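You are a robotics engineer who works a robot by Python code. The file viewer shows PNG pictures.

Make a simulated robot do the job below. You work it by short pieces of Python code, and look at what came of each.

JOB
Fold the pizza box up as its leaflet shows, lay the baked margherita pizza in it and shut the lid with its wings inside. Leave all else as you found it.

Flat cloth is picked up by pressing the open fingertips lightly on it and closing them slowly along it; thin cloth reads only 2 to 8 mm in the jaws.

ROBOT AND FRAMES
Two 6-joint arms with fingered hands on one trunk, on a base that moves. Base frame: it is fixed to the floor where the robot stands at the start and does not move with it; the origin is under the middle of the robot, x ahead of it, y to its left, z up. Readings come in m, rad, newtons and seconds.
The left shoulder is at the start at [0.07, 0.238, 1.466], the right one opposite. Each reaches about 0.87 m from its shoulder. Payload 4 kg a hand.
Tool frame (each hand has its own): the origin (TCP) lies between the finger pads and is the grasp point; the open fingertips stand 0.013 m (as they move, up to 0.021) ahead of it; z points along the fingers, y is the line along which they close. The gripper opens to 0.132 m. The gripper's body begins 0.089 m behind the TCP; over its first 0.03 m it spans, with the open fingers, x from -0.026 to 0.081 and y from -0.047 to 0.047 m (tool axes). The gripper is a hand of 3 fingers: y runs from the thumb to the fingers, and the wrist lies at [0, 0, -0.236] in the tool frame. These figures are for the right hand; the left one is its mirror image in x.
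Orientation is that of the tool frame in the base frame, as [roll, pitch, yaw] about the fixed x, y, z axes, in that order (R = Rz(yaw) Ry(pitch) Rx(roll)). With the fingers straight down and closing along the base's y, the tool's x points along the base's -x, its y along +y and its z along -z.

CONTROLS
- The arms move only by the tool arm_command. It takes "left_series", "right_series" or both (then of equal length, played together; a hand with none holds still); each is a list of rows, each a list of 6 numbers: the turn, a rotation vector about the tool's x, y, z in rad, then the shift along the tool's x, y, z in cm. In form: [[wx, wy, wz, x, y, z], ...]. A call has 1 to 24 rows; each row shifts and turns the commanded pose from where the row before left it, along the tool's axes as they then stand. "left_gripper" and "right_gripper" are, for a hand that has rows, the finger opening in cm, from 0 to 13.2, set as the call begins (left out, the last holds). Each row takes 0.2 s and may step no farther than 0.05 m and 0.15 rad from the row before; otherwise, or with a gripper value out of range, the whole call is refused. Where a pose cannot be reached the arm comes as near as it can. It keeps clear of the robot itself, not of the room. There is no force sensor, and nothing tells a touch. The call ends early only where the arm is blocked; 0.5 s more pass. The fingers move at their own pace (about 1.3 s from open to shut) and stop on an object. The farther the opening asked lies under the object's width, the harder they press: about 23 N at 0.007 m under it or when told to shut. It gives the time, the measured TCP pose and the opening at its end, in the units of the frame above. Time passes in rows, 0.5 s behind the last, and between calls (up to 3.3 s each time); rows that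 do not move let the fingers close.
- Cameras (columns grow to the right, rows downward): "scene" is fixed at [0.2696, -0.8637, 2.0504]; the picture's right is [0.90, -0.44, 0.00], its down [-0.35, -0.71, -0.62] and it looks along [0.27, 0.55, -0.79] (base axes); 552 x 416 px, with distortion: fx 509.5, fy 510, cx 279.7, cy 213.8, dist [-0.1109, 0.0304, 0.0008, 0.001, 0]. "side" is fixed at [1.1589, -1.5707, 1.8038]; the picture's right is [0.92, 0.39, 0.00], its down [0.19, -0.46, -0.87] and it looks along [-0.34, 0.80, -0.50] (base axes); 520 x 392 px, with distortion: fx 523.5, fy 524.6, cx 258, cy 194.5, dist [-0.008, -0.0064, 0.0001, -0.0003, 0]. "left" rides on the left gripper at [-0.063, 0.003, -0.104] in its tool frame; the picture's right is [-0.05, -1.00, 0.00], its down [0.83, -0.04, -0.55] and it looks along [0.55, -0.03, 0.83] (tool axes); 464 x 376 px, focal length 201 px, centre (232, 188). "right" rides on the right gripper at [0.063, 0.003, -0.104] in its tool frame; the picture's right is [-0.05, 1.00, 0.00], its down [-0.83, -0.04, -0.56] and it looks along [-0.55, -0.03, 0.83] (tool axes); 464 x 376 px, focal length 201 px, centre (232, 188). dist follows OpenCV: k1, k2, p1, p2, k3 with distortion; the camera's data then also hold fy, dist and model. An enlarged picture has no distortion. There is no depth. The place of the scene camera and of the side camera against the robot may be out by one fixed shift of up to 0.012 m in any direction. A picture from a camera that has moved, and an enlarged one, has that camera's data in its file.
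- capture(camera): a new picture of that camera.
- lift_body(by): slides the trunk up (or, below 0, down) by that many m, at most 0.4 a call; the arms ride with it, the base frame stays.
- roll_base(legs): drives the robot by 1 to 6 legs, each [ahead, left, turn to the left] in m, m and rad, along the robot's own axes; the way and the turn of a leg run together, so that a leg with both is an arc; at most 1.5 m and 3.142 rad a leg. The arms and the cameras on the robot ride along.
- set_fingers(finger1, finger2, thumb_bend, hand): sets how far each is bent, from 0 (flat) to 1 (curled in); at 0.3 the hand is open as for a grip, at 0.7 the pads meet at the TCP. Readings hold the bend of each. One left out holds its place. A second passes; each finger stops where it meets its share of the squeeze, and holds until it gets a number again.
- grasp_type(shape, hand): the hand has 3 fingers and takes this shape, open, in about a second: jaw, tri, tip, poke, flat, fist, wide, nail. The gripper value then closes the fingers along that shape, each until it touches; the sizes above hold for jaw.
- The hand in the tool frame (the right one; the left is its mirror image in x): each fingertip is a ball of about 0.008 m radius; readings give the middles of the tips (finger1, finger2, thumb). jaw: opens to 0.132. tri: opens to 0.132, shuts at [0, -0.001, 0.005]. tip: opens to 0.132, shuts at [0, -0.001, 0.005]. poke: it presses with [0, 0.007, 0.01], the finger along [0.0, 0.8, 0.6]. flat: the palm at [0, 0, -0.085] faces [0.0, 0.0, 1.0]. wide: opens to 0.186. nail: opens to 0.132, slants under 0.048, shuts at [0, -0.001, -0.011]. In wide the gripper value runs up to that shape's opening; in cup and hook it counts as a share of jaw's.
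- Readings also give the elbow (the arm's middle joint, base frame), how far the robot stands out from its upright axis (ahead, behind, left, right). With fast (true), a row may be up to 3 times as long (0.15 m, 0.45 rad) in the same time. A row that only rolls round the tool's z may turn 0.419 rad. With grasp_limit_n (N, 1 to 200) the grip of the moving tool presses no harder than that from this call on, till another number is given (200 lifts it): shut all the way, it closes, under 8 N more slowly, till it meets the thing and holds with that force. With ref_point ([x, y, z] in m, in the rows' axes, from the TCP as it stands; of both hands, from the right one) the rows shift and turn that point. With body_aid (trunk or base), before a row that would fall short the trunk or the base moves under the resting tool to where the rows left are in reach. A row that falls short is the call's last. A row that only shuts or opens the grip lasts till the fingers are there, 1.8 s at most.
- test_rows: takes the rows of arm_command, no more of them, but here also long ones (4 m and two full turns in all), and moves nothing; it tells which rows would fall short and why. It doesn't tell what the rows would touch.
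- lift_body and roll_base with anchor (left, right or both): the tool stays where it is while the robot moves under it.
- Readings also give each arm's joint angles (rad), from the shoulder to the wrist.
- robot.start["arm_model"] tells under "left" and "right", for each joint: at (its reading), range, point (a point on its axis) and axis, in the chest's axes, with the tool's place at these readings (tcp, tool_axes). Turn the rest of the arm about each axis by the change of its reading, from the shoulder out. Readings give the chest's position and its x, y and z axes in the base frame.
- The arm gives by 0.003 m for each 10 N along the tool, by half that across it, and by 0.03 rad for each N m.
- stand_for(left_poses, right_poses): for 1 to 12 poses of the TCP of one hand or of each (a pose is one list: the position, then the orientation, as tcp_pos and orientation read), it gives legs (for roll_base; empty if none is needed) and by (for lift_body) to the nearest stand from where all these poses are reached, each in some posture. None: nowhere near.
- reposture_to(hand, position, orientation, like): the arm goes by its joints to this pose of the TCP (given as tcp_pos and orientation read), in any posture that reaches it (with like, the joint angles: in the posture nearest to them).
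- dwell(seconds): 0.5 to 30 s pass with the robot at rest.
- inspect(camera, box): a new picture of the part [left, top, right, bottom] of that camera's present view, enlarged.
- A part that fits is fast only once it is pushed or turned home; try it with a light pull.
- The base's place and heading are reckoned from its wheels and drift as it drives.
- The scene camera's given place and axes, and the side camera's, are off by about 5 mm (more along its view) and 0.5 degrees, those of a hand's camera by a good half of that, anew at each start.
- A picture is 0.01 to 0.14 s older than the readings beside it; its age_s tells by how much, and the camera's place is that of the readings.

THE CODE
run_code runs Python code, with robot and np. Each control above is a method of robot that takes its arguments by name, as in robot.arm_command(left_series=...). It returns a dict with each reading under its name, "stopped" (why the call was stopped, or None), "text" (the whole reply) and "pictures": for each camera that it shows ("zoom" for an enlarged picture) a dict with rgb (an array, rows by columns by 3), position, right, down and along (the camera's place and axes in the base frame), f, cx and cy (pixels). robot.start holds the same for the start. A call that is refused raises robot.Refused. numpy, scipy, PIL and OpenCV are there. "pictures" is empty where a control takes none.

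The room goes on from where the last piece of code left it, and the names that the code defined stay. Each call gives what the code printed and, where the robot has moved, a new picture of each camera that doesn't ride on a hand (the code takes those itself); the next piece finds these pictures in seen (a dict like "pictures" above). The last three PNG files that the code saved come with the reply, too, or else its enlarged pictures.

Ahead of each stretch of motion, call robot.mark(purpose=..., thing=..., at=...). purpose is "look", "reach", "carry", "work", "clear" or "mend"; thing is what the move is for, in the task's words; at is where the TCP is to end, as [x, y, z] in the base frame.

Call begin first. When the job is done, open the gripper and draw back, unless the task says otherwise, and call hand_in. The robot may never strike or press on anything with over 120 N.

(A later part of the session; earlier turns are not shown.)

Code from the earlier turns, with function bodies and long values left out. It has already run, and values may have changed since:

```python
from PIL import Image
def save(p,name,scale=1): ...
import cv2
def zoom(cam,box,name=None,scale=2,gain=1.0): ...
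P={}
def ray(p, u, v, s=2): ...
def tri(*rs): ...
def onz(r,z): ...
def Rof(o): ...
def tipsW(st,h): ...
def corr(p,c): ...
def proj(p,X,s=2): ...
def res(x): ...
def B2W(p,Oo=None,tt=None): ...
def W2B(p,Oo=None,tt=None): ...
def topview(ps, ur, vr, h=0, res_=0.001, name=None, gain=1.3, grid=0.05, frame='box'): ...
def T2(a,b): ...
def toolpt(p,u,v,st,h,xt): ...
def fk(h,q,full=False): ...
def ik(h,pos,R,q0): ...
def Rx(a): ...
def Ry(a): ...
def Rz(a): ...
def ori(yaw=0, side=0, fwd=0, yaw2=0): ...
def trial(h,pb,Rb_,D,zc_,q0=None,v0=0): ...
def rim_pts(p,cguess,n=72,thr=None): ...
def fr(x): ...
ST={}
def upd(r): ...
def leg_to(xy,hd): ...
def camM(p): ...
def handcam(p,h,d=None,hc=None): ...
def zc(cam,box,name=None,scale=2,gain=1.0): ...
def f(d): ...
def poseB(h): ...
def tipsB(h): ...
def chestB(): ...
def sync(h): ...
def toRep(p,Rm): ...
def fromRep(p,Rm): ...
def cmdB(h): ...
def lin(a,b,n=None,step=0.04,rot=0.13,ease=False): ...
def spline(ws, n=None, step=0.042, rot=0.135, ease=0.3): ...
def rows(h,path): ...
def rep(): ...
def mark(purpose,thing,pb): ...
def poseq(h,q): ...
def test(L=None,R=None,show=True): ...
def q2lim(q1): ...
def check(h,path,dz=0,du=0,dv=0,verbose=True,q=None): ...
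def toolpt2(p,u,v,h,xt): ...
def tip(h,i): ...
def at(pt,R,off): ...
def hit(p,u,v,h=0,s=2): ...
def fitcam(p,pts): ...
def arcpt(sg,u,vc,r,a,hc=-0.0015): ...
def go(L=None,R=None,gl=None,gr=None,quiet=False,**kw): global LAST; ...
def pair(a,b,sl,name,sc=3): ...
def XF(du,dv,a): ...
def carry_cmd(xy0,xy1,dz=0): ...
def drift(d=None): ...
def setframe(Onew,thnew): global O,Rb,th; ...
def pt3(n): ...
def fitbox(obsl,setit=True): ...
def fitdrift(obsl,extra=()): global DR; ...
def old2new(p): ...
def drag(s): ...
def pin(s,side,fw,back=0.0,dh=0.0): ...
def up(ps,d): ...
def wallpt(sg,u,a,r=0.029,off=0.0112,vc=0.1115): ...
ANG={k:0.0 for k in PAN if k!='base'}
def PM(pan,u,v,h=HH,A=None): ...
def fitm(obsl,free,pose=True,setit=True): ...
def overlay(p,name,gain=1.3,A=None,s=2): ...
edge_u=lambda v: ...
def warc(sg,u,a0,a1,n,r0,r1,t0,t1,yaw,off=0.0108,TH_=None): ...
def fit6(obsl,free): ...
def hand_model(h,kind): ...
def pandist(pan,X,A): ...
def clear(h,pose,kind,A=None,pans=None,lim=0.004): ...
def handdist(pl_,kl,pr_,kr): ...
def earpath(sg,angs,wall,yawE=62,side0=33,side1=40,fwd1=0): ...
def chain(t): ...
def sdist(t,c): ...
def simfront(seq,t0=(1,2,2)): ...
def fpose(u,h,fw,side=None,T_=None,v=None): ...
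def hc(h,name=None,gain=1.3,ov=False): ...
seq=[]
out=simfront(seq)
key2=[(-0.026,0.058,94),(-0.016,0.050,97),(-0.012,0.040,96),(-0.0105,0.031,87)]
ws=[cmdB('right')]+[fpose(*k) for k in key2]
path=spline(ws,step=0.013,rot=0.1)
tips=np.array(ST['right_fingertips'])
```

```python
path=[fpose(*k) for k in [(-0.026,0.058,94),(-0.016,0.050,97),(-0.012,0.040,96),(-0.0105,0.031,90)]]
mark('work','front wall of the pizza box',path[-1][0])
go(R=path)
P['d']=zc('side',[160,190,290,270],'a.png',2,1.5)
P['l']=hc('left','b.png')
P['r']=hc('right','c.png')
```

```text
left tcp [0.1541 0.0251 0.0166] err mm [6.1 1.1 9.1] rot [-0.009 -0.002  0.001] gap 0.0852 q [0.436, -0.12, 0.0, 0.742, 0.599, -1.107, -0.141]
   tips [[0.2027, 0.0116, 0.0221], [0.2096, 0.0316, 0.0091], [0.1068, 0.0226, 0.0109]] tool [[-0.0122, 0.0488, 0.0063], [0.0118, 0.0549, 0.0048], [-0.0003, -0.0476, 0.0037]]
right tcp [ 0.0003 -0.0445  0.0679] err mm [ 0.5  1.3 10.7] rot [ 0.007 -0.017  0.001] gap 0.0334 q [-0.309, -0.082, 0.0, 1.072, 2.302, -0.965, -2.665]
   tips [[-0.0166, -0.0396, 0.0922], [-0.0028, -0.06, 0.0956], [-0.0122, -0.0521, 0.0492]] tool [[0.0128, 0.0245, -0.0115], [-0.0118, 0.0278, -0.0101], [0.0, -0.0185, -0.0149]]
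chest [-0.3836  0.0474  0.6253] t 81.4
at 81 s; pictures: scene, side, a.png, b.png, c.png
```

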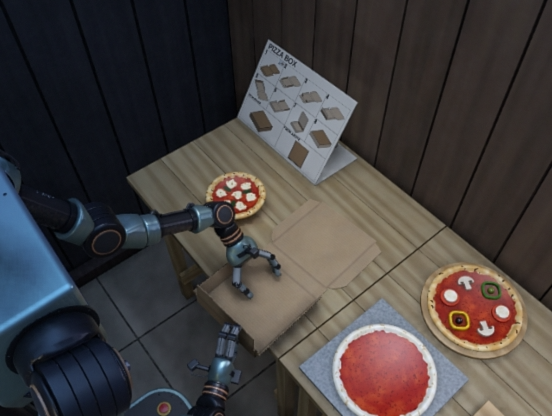

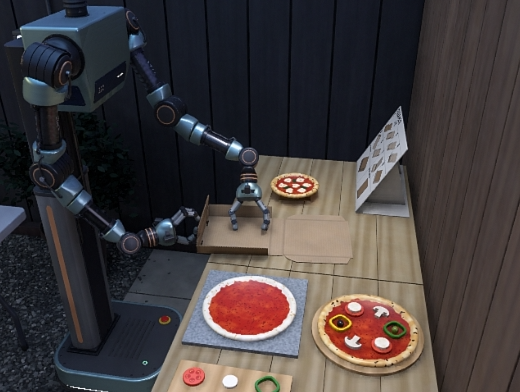

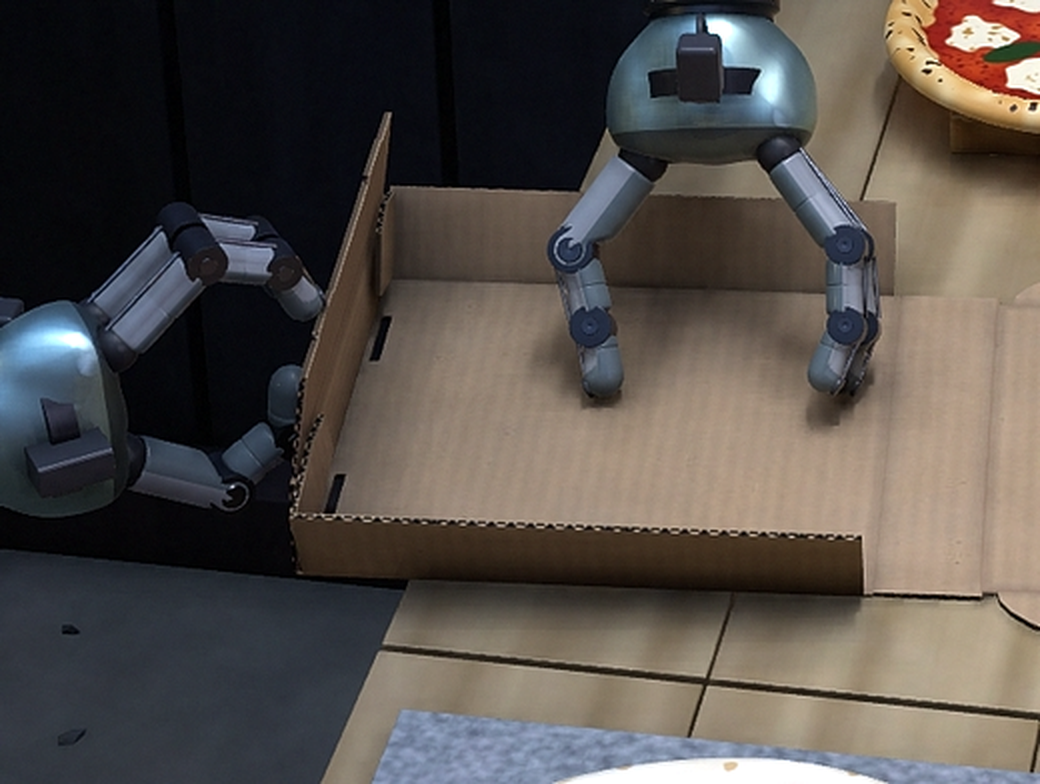

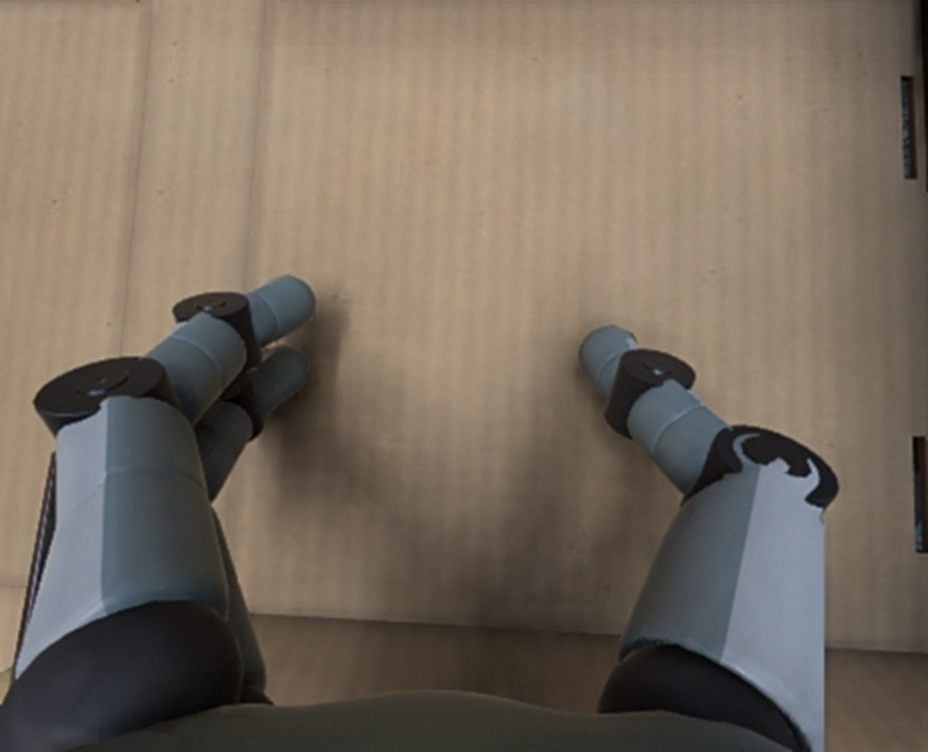

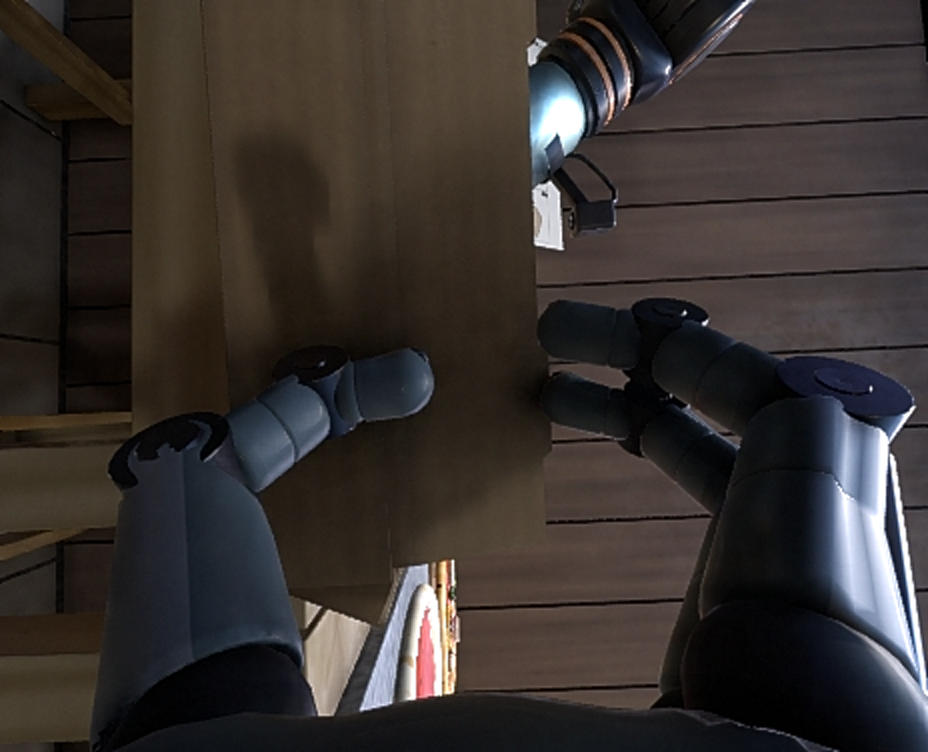

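```python
P['d']=zc('side',[180,205,240,265],'a.png',2,1.8)
P['r']=zc('right',[100,130,330,310],'b.png',2,2.5)
P['s']=zc('scene',[180,280,290,370],'c.png',2,1.5)
print({k:v for k,v in LAST.items() if k not in('pictures','text')})
```

```text
{'stopped': None, 'clock': 81.4, 'left_tcp_pos': [0.5242, -0.2124, 0.8198], 'left_orientation': [3.062, 0.653, 1.847], 'left_finger_gap': 0.0852, 'left_shape': 'nail', 'left_bend': [0.45, 0.42, 0.45], 'left_fingertips': [[-0.0122, 0.0488, 0.0063], [0.0118, 0.0549, 0.0048], [-0.0003, -0.0476, 0.0037]], 'left_joint angles': [0.436, -0.12, 0.0, 0.742, 0.599, -1.107, -0.141], 'left_elbow': [0.1926, -0.1149, 1.151], 'right_tcp_pos': [0.4005, -0.3273, 0.8711], 'right_orientation': [1.553, 0.003, 2.436], 'right_finger_gap': 0.0334, 'right_shape': 'nail', 'right_bend': [0.64, 0.62, 0.53], 'right_fingertips': [[0.0128, 0.0245, -0.0115], [-0.0118, 0.0278, -0.0101], [0.0, -0.0185, -0.0149]], 'right_joint angles': [-0.309, -0.082, 0.0, 1.072, 2.302, -0.965, -2.665], 'right_elbow': [0.06, -0.5663, 1.113], "right joints allow a turn about the tool's z of": [5.585, -0.349], 'trunk travel left (down, up)': [-0.872, 0.068], 'robot x, y, heading': [0.0106, -0.3627, 0.228], 'stands out': [0.605, 0.271, 0.299, 0.296], 'chest position': [0.0073, -0.3622, 1.4285], 'chest axes': [[0.9731, 0.2302, 0.0019], [-0.2302, 0.9731, -0.0003], [-0.0019, -0.0001, 1.0]]}
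at 81 s; pictures: a.png, b.png, c.png
```

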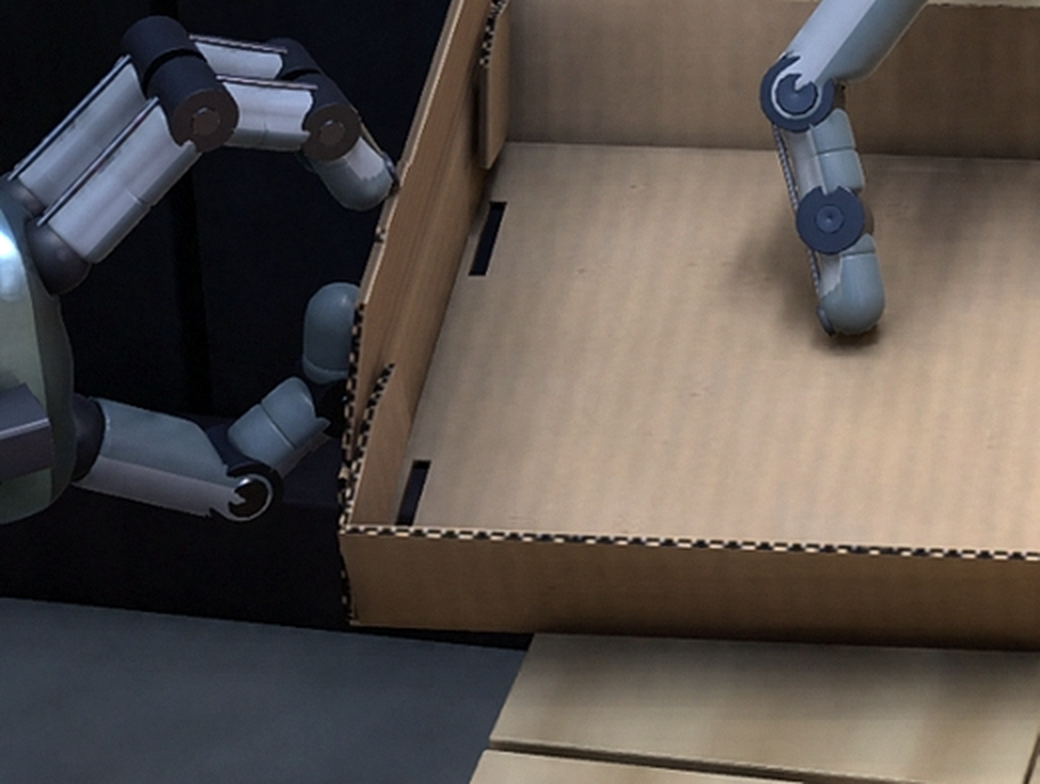

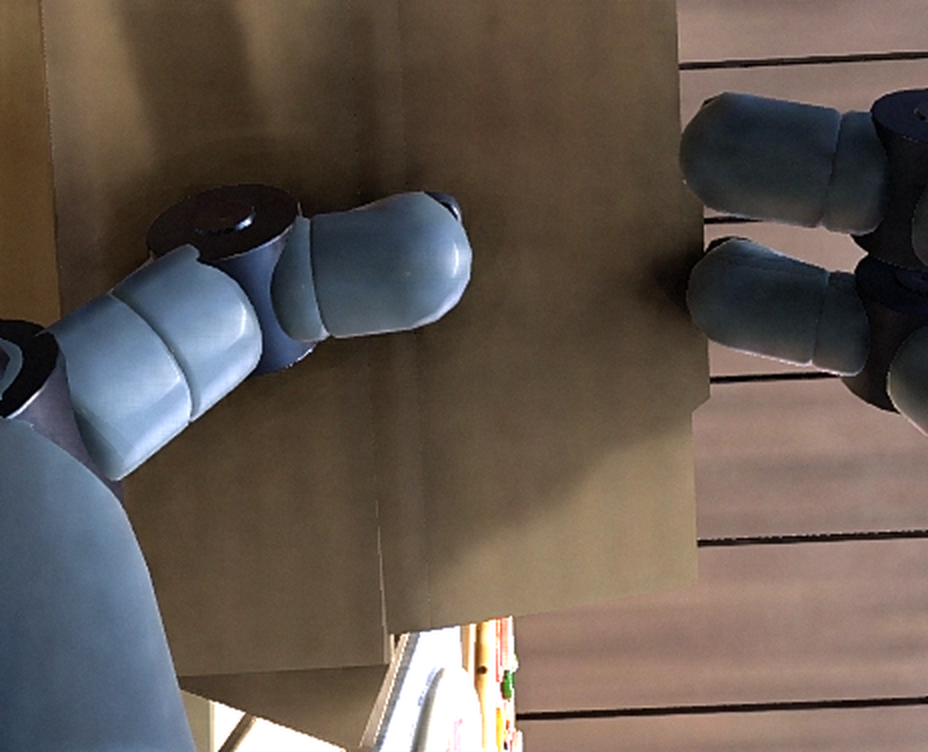

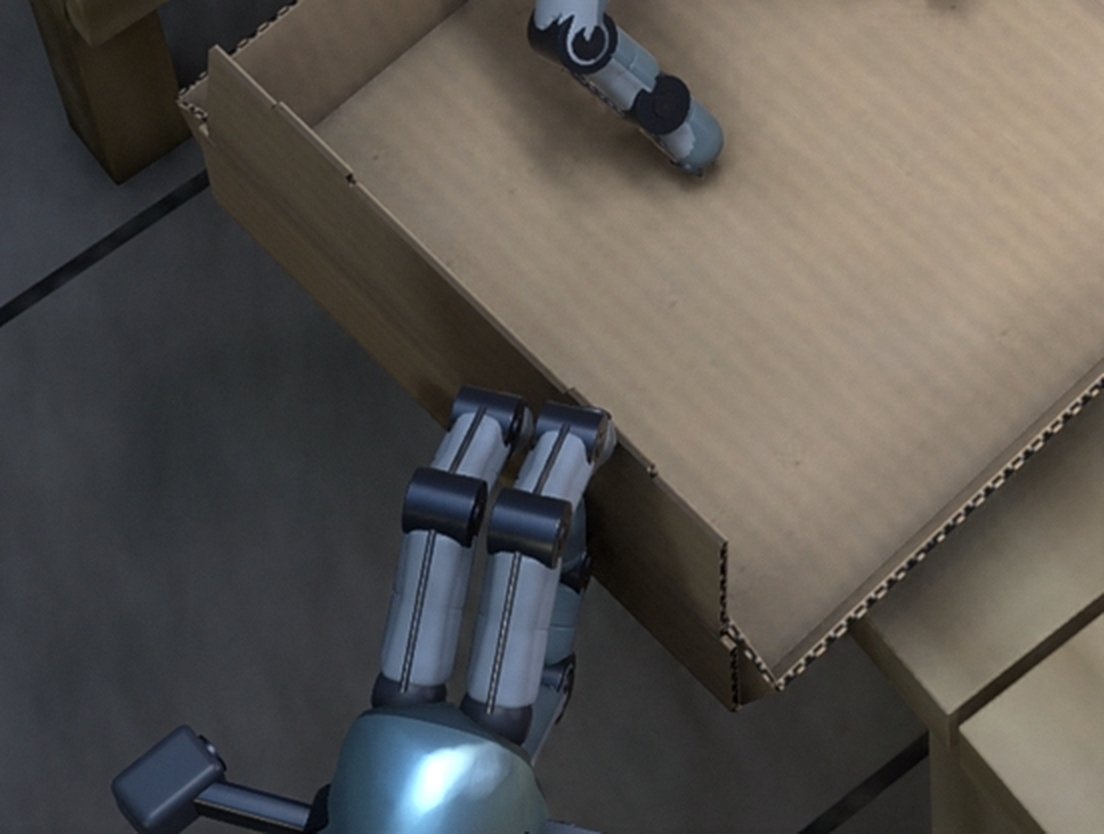

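```python
path=[fpose(*k) for k in [(-0.016,0.036,81.7),(-0.019,0.035,73.4),(-0.021,0.033,65.1),(-0.021,0.031,56.8),(-0.017,0.030,48.5)]]
check('right',path)
for p_,R_ in path[-1:]: print(handdist(poseB('left'),'hold',(p_,R_),'nail4'))
mark('work','inner flap of the front wall',path[-1][0])
go(R=path)
P['d']=zc('side',[170,195,250,265],'a.png',2,1.8)
P['s']=zc('scene',[180,280,290,370],'b.png',2,1.5)
P['r']=hc('right','c.png',1.6)
```

```text
right 5 err 0.0000 margin 0.28 chest 0.051 elbow 1.22 q [-0.38 -0.12  0.    1.57  0.99 -0.71 -1.03]
(0.105, 'th.2', 'f1.tip')
left tcp [0.1541 0.0252 0.017 ] err mm [6.1 1.2 9.5] rot [-0.009 -0.002  0.001] gap 0.0847 q [0.433, -0.122, 0.0, 0.75, 0.599, -1.108, -0.14]
   tips [[0.2027, 0.0117, 0.0225], [0.2085, 0.0321, 0.0086], [0.1068, 0.0227, 0.0113]] tool [[-0.0122, 0.0488, 0.0063], [0.0126, 0.0538, 0.0052], [-0.0003, -0.0476, 0.0037]]
right tcp [ 0.0078 -0.0468  0.0499] err mm [-0.3 -0.5  7. ] rot [ 0.001 -0.01  -0.001] gap 0.041 q [-0.408, -0.127, 0.0, 1.609, 0.977, -0.712, -1.03]
   tips [[0.0108, -0.0435, 0.0779], [0.0317, -0.0618, 0.0795], [-0.018, -0.0526, 0.0372]] tool [[0.0117, 0.023, -0.0117], [-0.0113, 0.0383, -0.0085], [0.0004, -0.0264, -0.0129]]
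chest [-0.3815  0.0471  0.6243] t 82.9
at 83 s; pictures: scene, side, a.png, b.png, c.png
```

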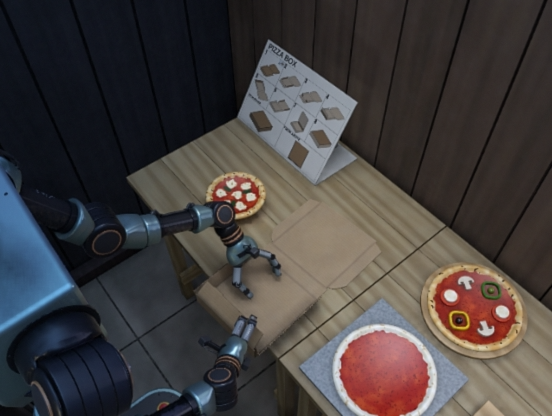

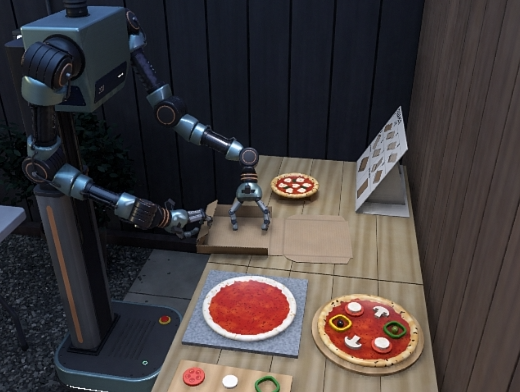

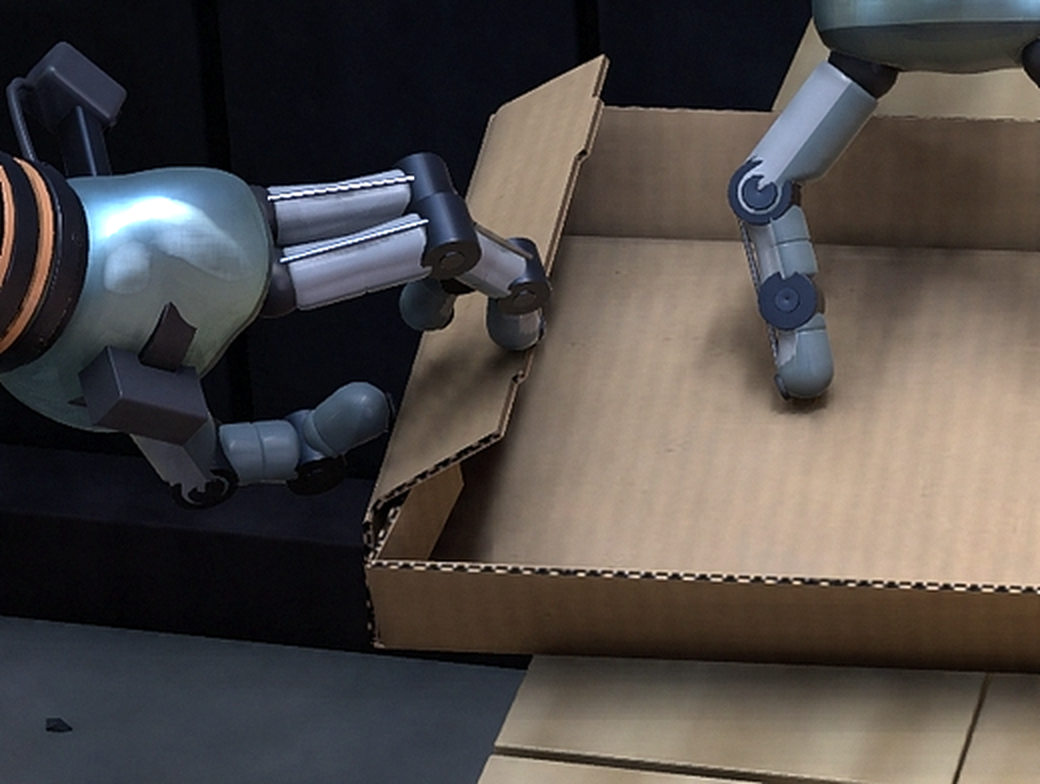

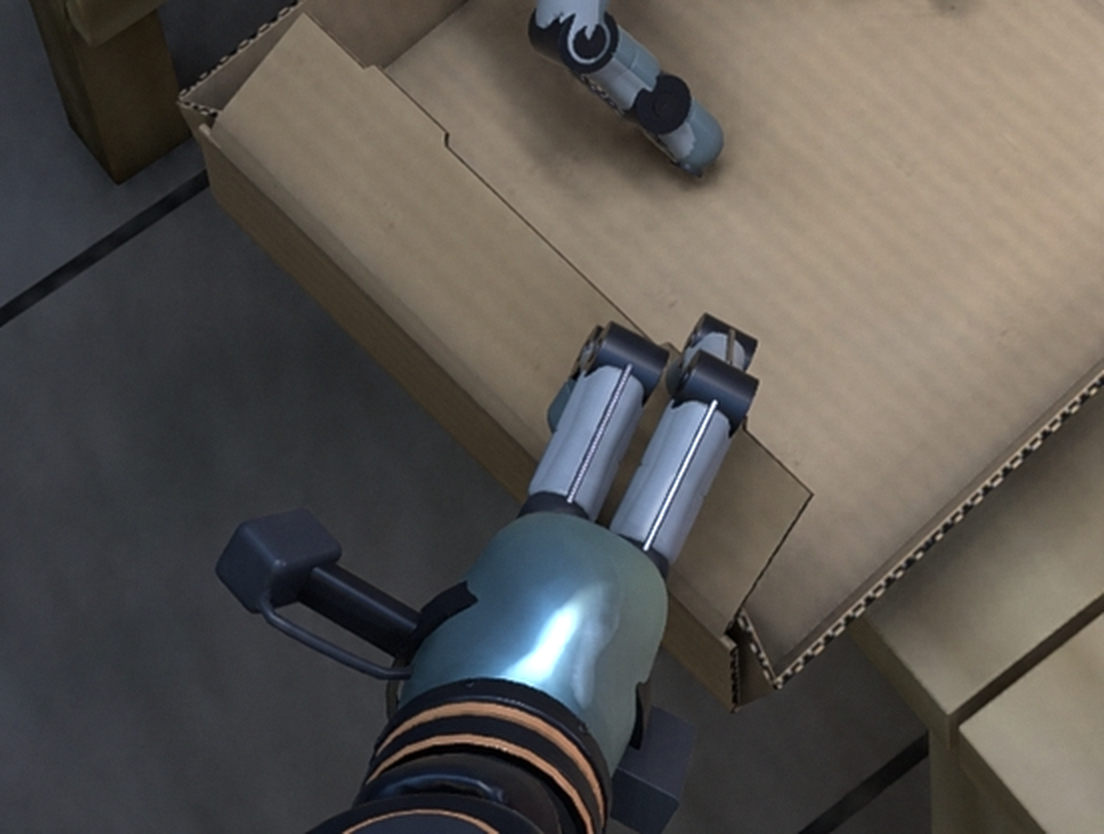

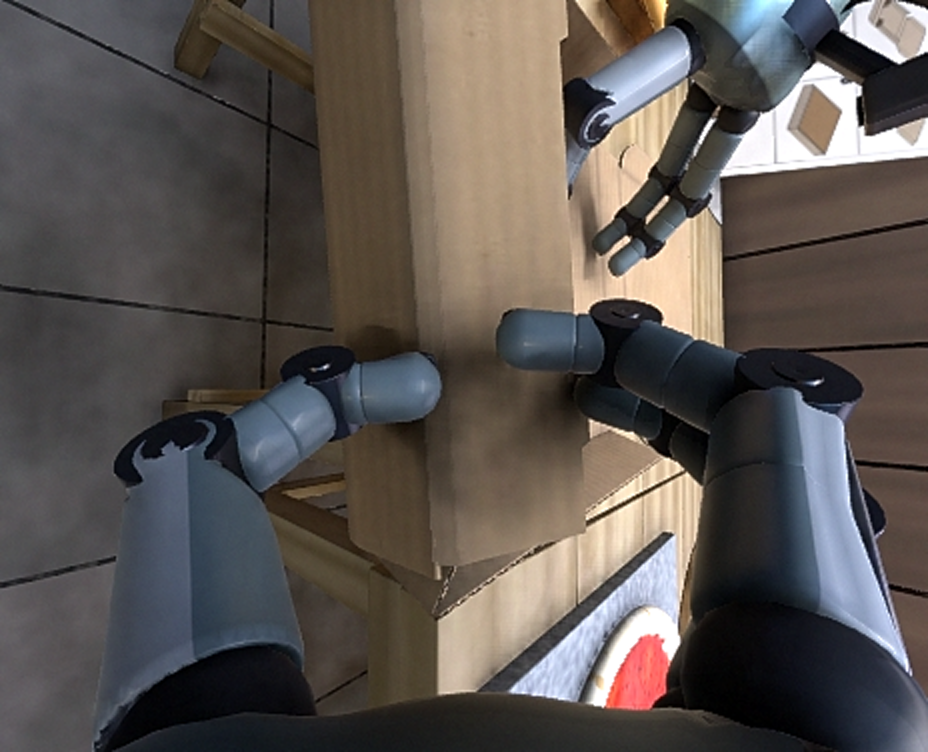

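```python
ANG.update(f1=90,f2=30,f3=28,eR=105)
fitm([(P['d'],('f3',-0.0935,0.1056),606,57),(P['d'],('f3',-0.0935,-0.1056),501,435),(P['d'],('f1',-0.0467,-0.1123),368,518),
      (P['s'],('f3',-0.0935,0.1056),304,13),(P['s'],('f3',-0.0935,-0.1056),812,494),(P['s'],('f1',-0.0467,0.1123),201,127),(P['s'],('f1',-0.0467,-0.1123),731,646),
      (P['s'],('wR',0,-0.1542),777,686),(P['s'],('wL',0,0.1542),180,98),(P['d'],('eR',-0.0553,-0.1429),464,478)],['f1','f2','f3','eR','wR','wL'],pose=False)
overlay(P['d'],'a.png',1.8); overlay(P['s'],'b.png',1.5)
P['d2']=zc('side',[190,228,222,256],'c.png',2,2.2)
for e,s in (('eR',-1),('eL',1)):
    print(e,[np.round(PM(e,u,s*v),4).tolist() for u,v in [(0,0.115),(-0.0553,0.115),(-0.0553,0.1429),(-0.0357,0.1526),(0,0.1526)]])
print(PM('f3',-0.0935,-0.05),PM('f3',-0.0965,-0.05),PM('f3',-0.052,-0.05),PM('f1',-0.0455,-0.05))
```

```text
box moved [-0. -0.  0.] -0.00 {'f1': 89.2, 'f2': 23.7, 'f3': 36.9, 'eR': 116.3, 'wR': 65.8, 'wL': 70.3} res [ -1.    0.9   1.5  -1.8   1.8  -1.4   0.4   2.   -0.1  -0.6  -2.1   0.5  -1.   -1.3   3.5   2.2  -1.9   2.5  17.5 -35.7]
eR [[0.0, -0.1129, 0.0019], [0.0245, -0.0677, 0.0222], [0.0245, -0.0791, 0.0477], [0.0158, -0.0991, 0.0493], [0.0, -0.1283, 0.0362]]
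eL [[0.0, 0.1127, 0.002], [-0.0162, 0.0629, 0.0199], [-0.0162, 0.0723, 0.0461], [-0.0104, 0.0933, 0.0489], [0.0, 0.1254, 0.0374]]
[ 0.0358 -0.05    0.069 ] [ 0.0384 -0.05    0.0705] [-0.     -0.05    0.0482] [-0.0026 -0.05    0.0422]
at 83 s; pictures: a.png, b.png, c.png
```

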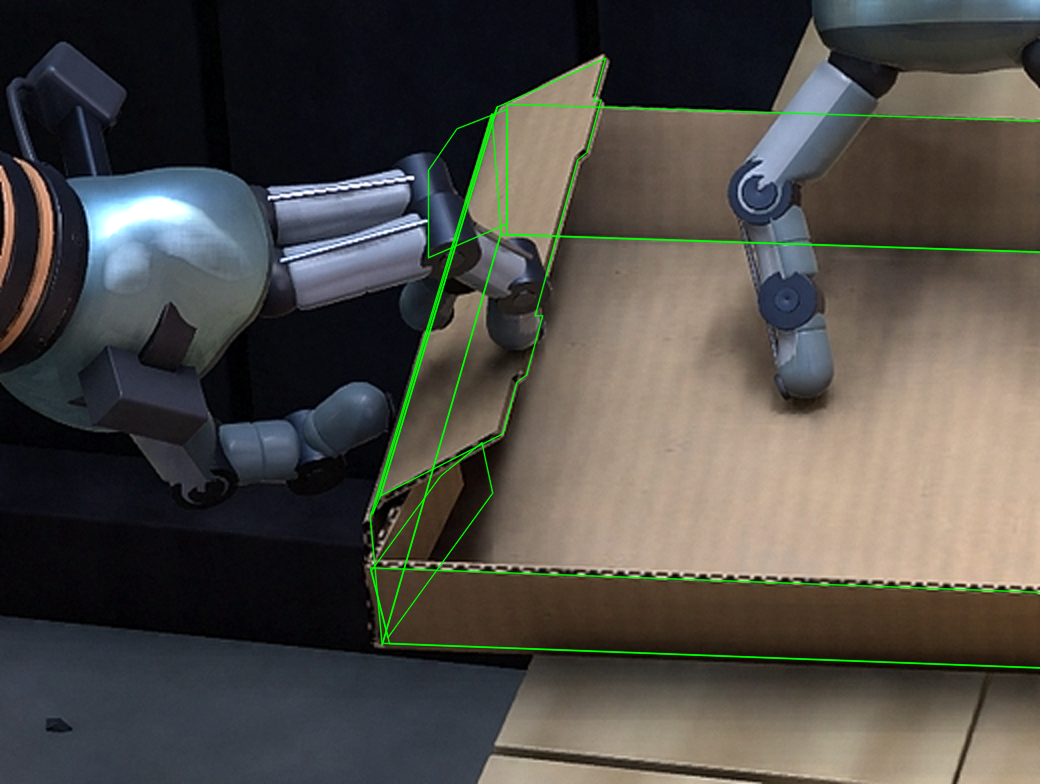

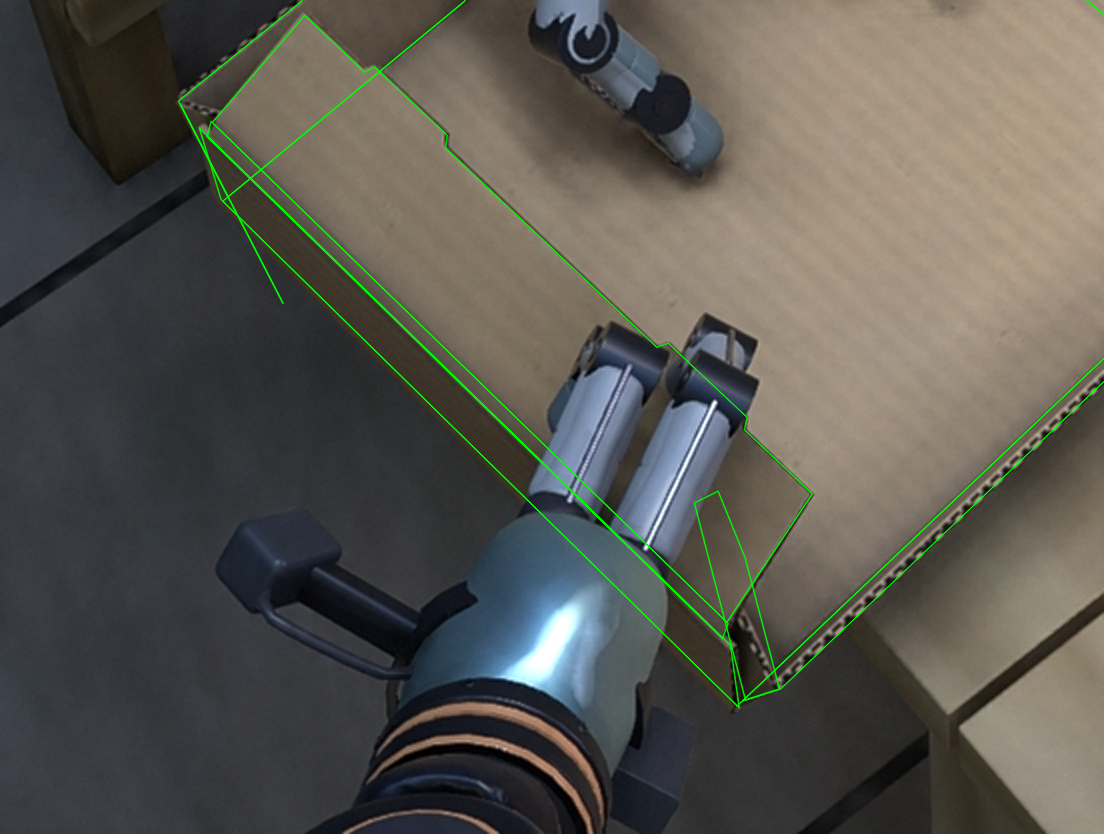

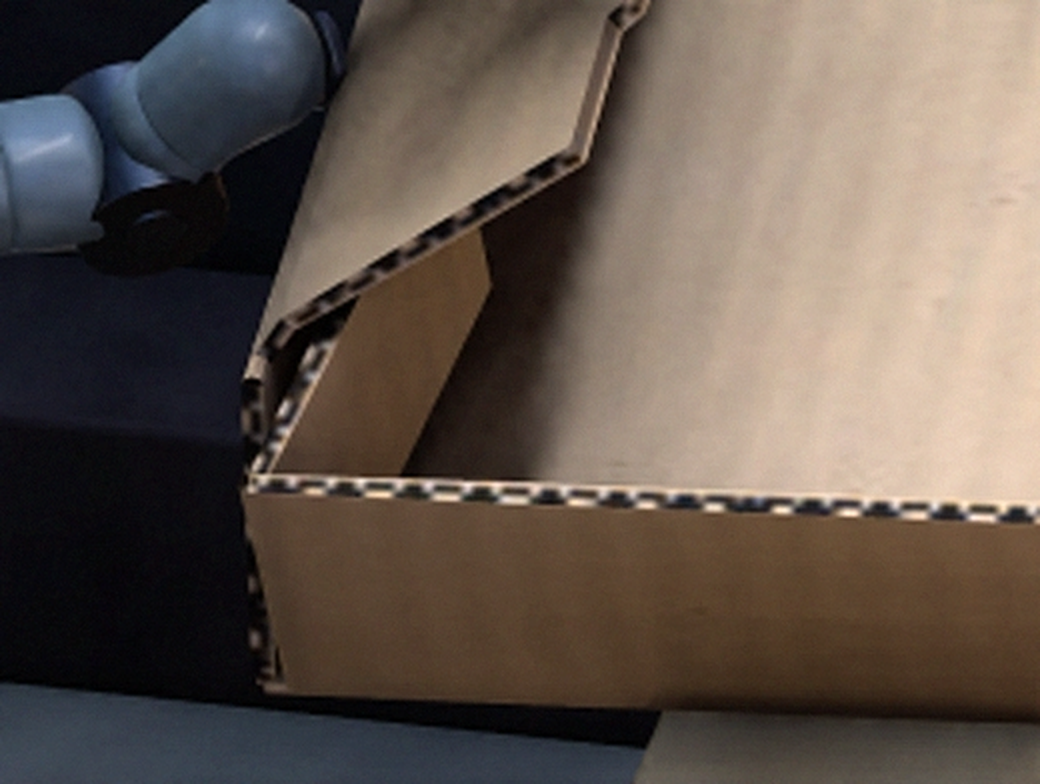

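```python
ANG.update(eR=106,eL=103)
path=[fpose(*k) for k in [(-0.013,0.032,40.3),(-0.012,0.032,32.1),(-0.012,0.032,23.9),(-0.012,0.031,15.7)]]
check('right',path)
for p_,R_ in path[-1:]: print(handdist(poseB('left'),'hold',(p_,R_),'nail4'),clear('right',(p_,R_),'nail4',A=dict(ANG,f1=90,f2=55,f3=60,wR=85),pans=['f1','f2','f3','wR'],lim=0.002))
mark('work','inner flap of the front wall',path[-1][0])
go(R=path)
P['d']=zc('side',[170,195,250,265],'a.png',2,1.8)
P['s']=zc('scene',[180,280,290,370],'b.png',2,1.5)
P['r']=hc('right','c.png',1.6)
```

```text
right 4 err 0.0000 margin 0.27 chest 0.037 elbow 1.52 q [-0.14 -0.13  0.    1.52  0.5  -1.22 -0.31]
(0.082, 'th.2', 'f1.2') {'f1:th.tip': 1.7, 'f3:f2.tip': -0.4}
left tcp [0.1534 0.0247 0.0168] err mm [5.4 0.7 9.3] rot [-0.011 -0.002  0.002] gap 0.0853 q [0.438, -0.122, 0.0, 0.74, 0.6, -1.105, -0.141]
   tips [[0.202, 0.0113, 0.0223], [0.2088, 0.0311, 0.0083], [0.1061, 0.0221, 0.0111]] tool [[-0.0122, 0.0488, 0.0063], [0.0123, 0.0547, 0.0056], [-0.0003, -0.0476, 0.0037]]
right tcp [ 0.02   -0.0449  0.044 ] err mm [ 3.8  1.5 15.6] rot [-0.003 -0.042  0.007] gap 0.0369 q [-0.164, -0.145, 0.0, 1.588, 0.496, -1.227, -0.319]
   tips [[0.0348, -0.0422, 0.066], [0.0533, -0.0627, 0.0594], [-0.0062, -0.051, 0.0482]] tool [[0.0115, 0.0208, -0.012], [-0.0119, 0.0369, -0.0126], [0.0008, -0.0234, -0.0138]]
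chest [-0.3841  0.048   0.6251] t 84.8
at 85 s; pictures: scene, side, a.png, b.png, c.png
```

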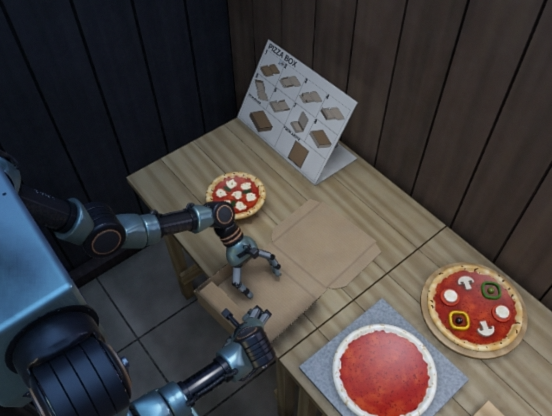

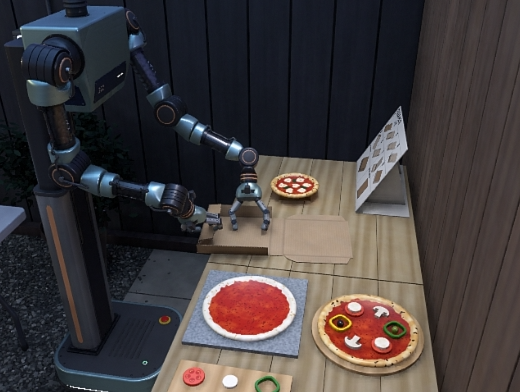

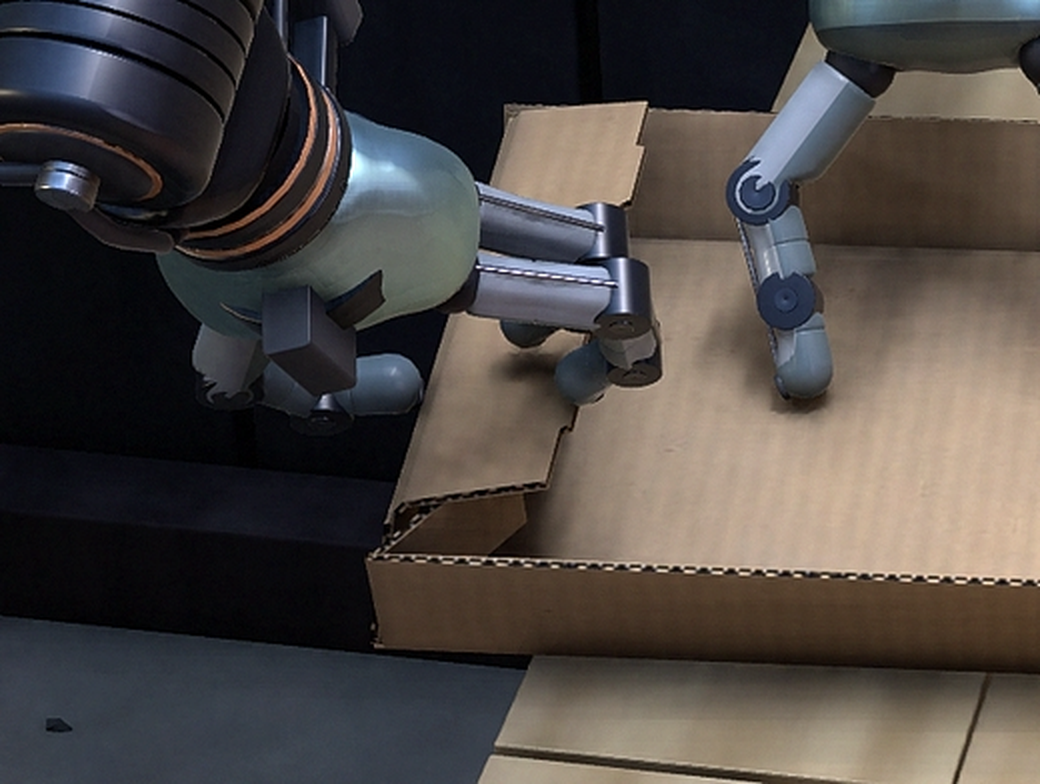

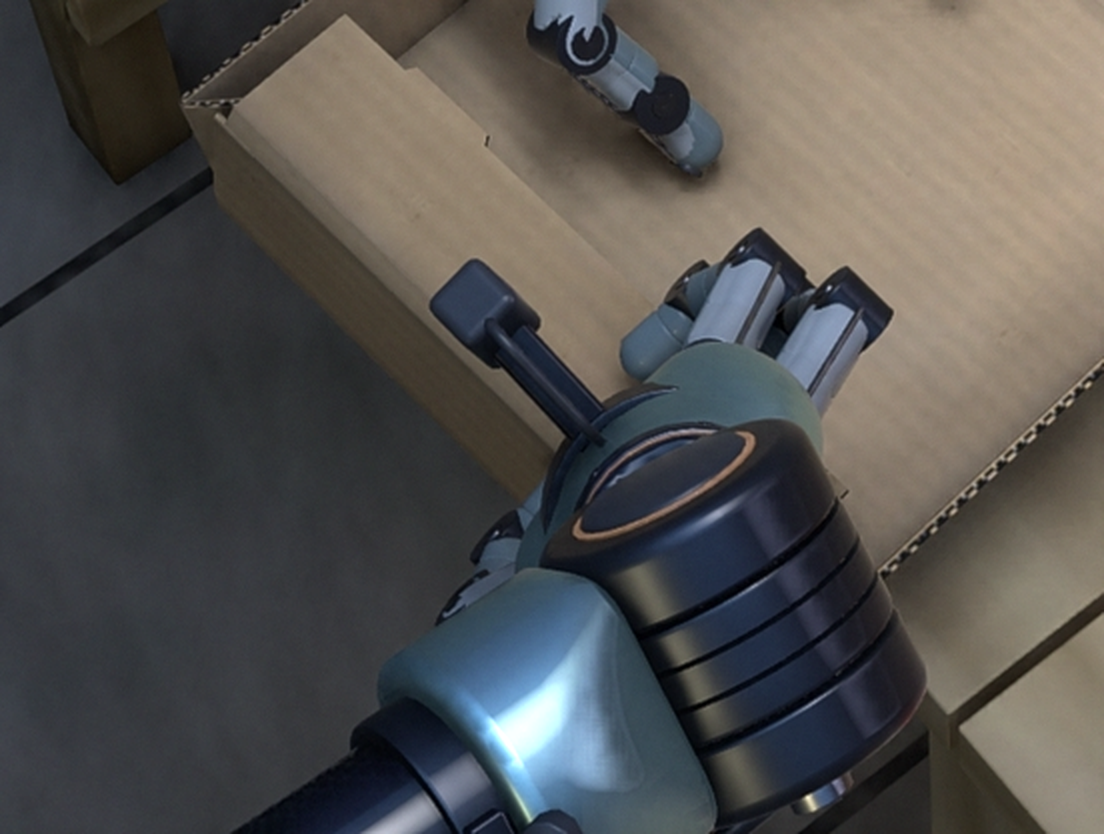

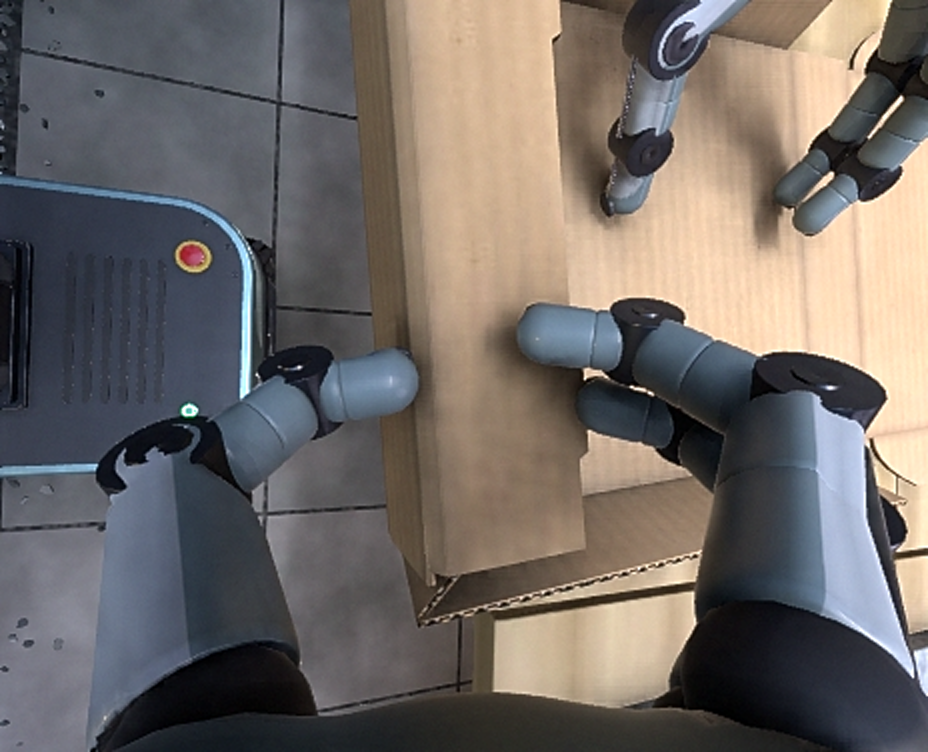

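```python
ANG.update(f1=97,f2=35,f3=42,eR=122,eL=115)
P['d2']=zc('side',[190,228,222,256],'c.png',2,2.2)
fitm([(P['d'],('f3',-0.0935,0.1056),647,101),(P['d'],('f3',-0.0935,-0.1056),546,486),(P['d'],('f1',-0.0467,-0.1123),389,517),
      (P['s'],('f3',-0.0935,0.1056),346,15),(P['s'],('f1',-0.0467,0.1123),216,116),(P['r'],('f3',-0.0935,-0.1056),584,549),(P['r'],('f1',-0.0467,-0.1123),431,584),
      (P['r'],('wR',0,-0.1542),420,624),(P['d'],('wR',0,-0.1542),369,557),(P['s'],('wL',0,0.1542),185,101),(P['d'],('eR',-0.0553,-0.115),526,523)],['f1','f2','f3','eR','wR','wL'],pose=True)
overlay(P['d'],'a.png',1.8)
P['l']=hc('left','b.png',1.4)
for e,s in (('eR',-1),('eL',1)):
    print(e,[np.round(PM(e,u,s*v),4).tolist() for u,v in [(0,0.115),(-0.0553,0.115),(-0.0553,0.1429),(-0.0357,0.1526),(0,0.1526)]])
print(PM('f3',-0.0935,-0.05),PM('f3',-0.0965,-0.05),PM('f3',-0.052,-0.05),PM('f1',-0.0455,-0.05))
rep()
```

```text
box moved [ 0.0005 -0.0002  0.    ] -0.01 {'f1': 96.9, 'f2': 34.0, 'f3': 40.1, 'eR': 129.0, 'wR': 71.4, 'wL': 72.9} res [ 1.5  1.6  5.  -4.7  3.1  1.8 -0.6 -0.3  0.7 -1.6 -6.7  2.3 -4.1  3.9 -3.7  1.3  4.4 -1.4 -1.4  1.8  1.6 -2.1]
eR [[0.0, -0.1126, 0.002], [0.0348, -0.0719, 0.0157], [0.0348, -0.0808, 0.0422], [0.0225, -0.0983, 0.0465], [0.0, -0.1246, 0.0377]]
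eL [[0.0, 0.1125, 0.002], [0.0234, 0.0646, 0.0168], [0.0234, 0.0729, 0.0435], [0.0151, 0.0927, 0.0475], [0.0, 0.1236, 0.038]]
[ 0.0485 -0.05    0.0533] [ 0.0515 -0.05    0.0538] [ 0.0075 -0.05    0.0468] [ 0.0033 -0.05    0.0419]
left tcp [0.153  0.0249 0.0168] err mm [5.4 0.7 9.3] rot [-0.011 -0.002  0.002] gap 0.0853 q [0.438, -0.122, 0.0, 0.74, 0.6, -1.105, -0.141]
   tips [[0.2015, 0.0116, 0.0223], [0.2083, 0.0314, 0.0083], [0.1056, 0.0223, 0.0111]] tool [[-0.0122, 0.0488, 0.0063], [0.0123, 0.0547, 0.0056], [-0.0003, -0.0476, 0.0037]]
right tcp [ 0.0195 -0.0447  0.044 ] err mm [ 3.8  1.5 15.6] rot [-0.003 -0.042  0.007] gap 0.0369 q [-0.164, -0.145, 0.0, 1.588, 0.496, -1.227, -0.319]
   tips [[0.0343, -0.0419, 0.066], [0.0528, -0.0624, 0.0594], [-0.0066, -0.0508, 0.0482]] tool [[0.0115, 0.0208, -0.012], [-0.0119, 0.0369, -0.0126], [0.0008, -0.0234, -0.0138]]
chest [-0.3845  0.0481  0.6251] t 84.8
at 85 s; pictures: c.png, a.png, b.png
```

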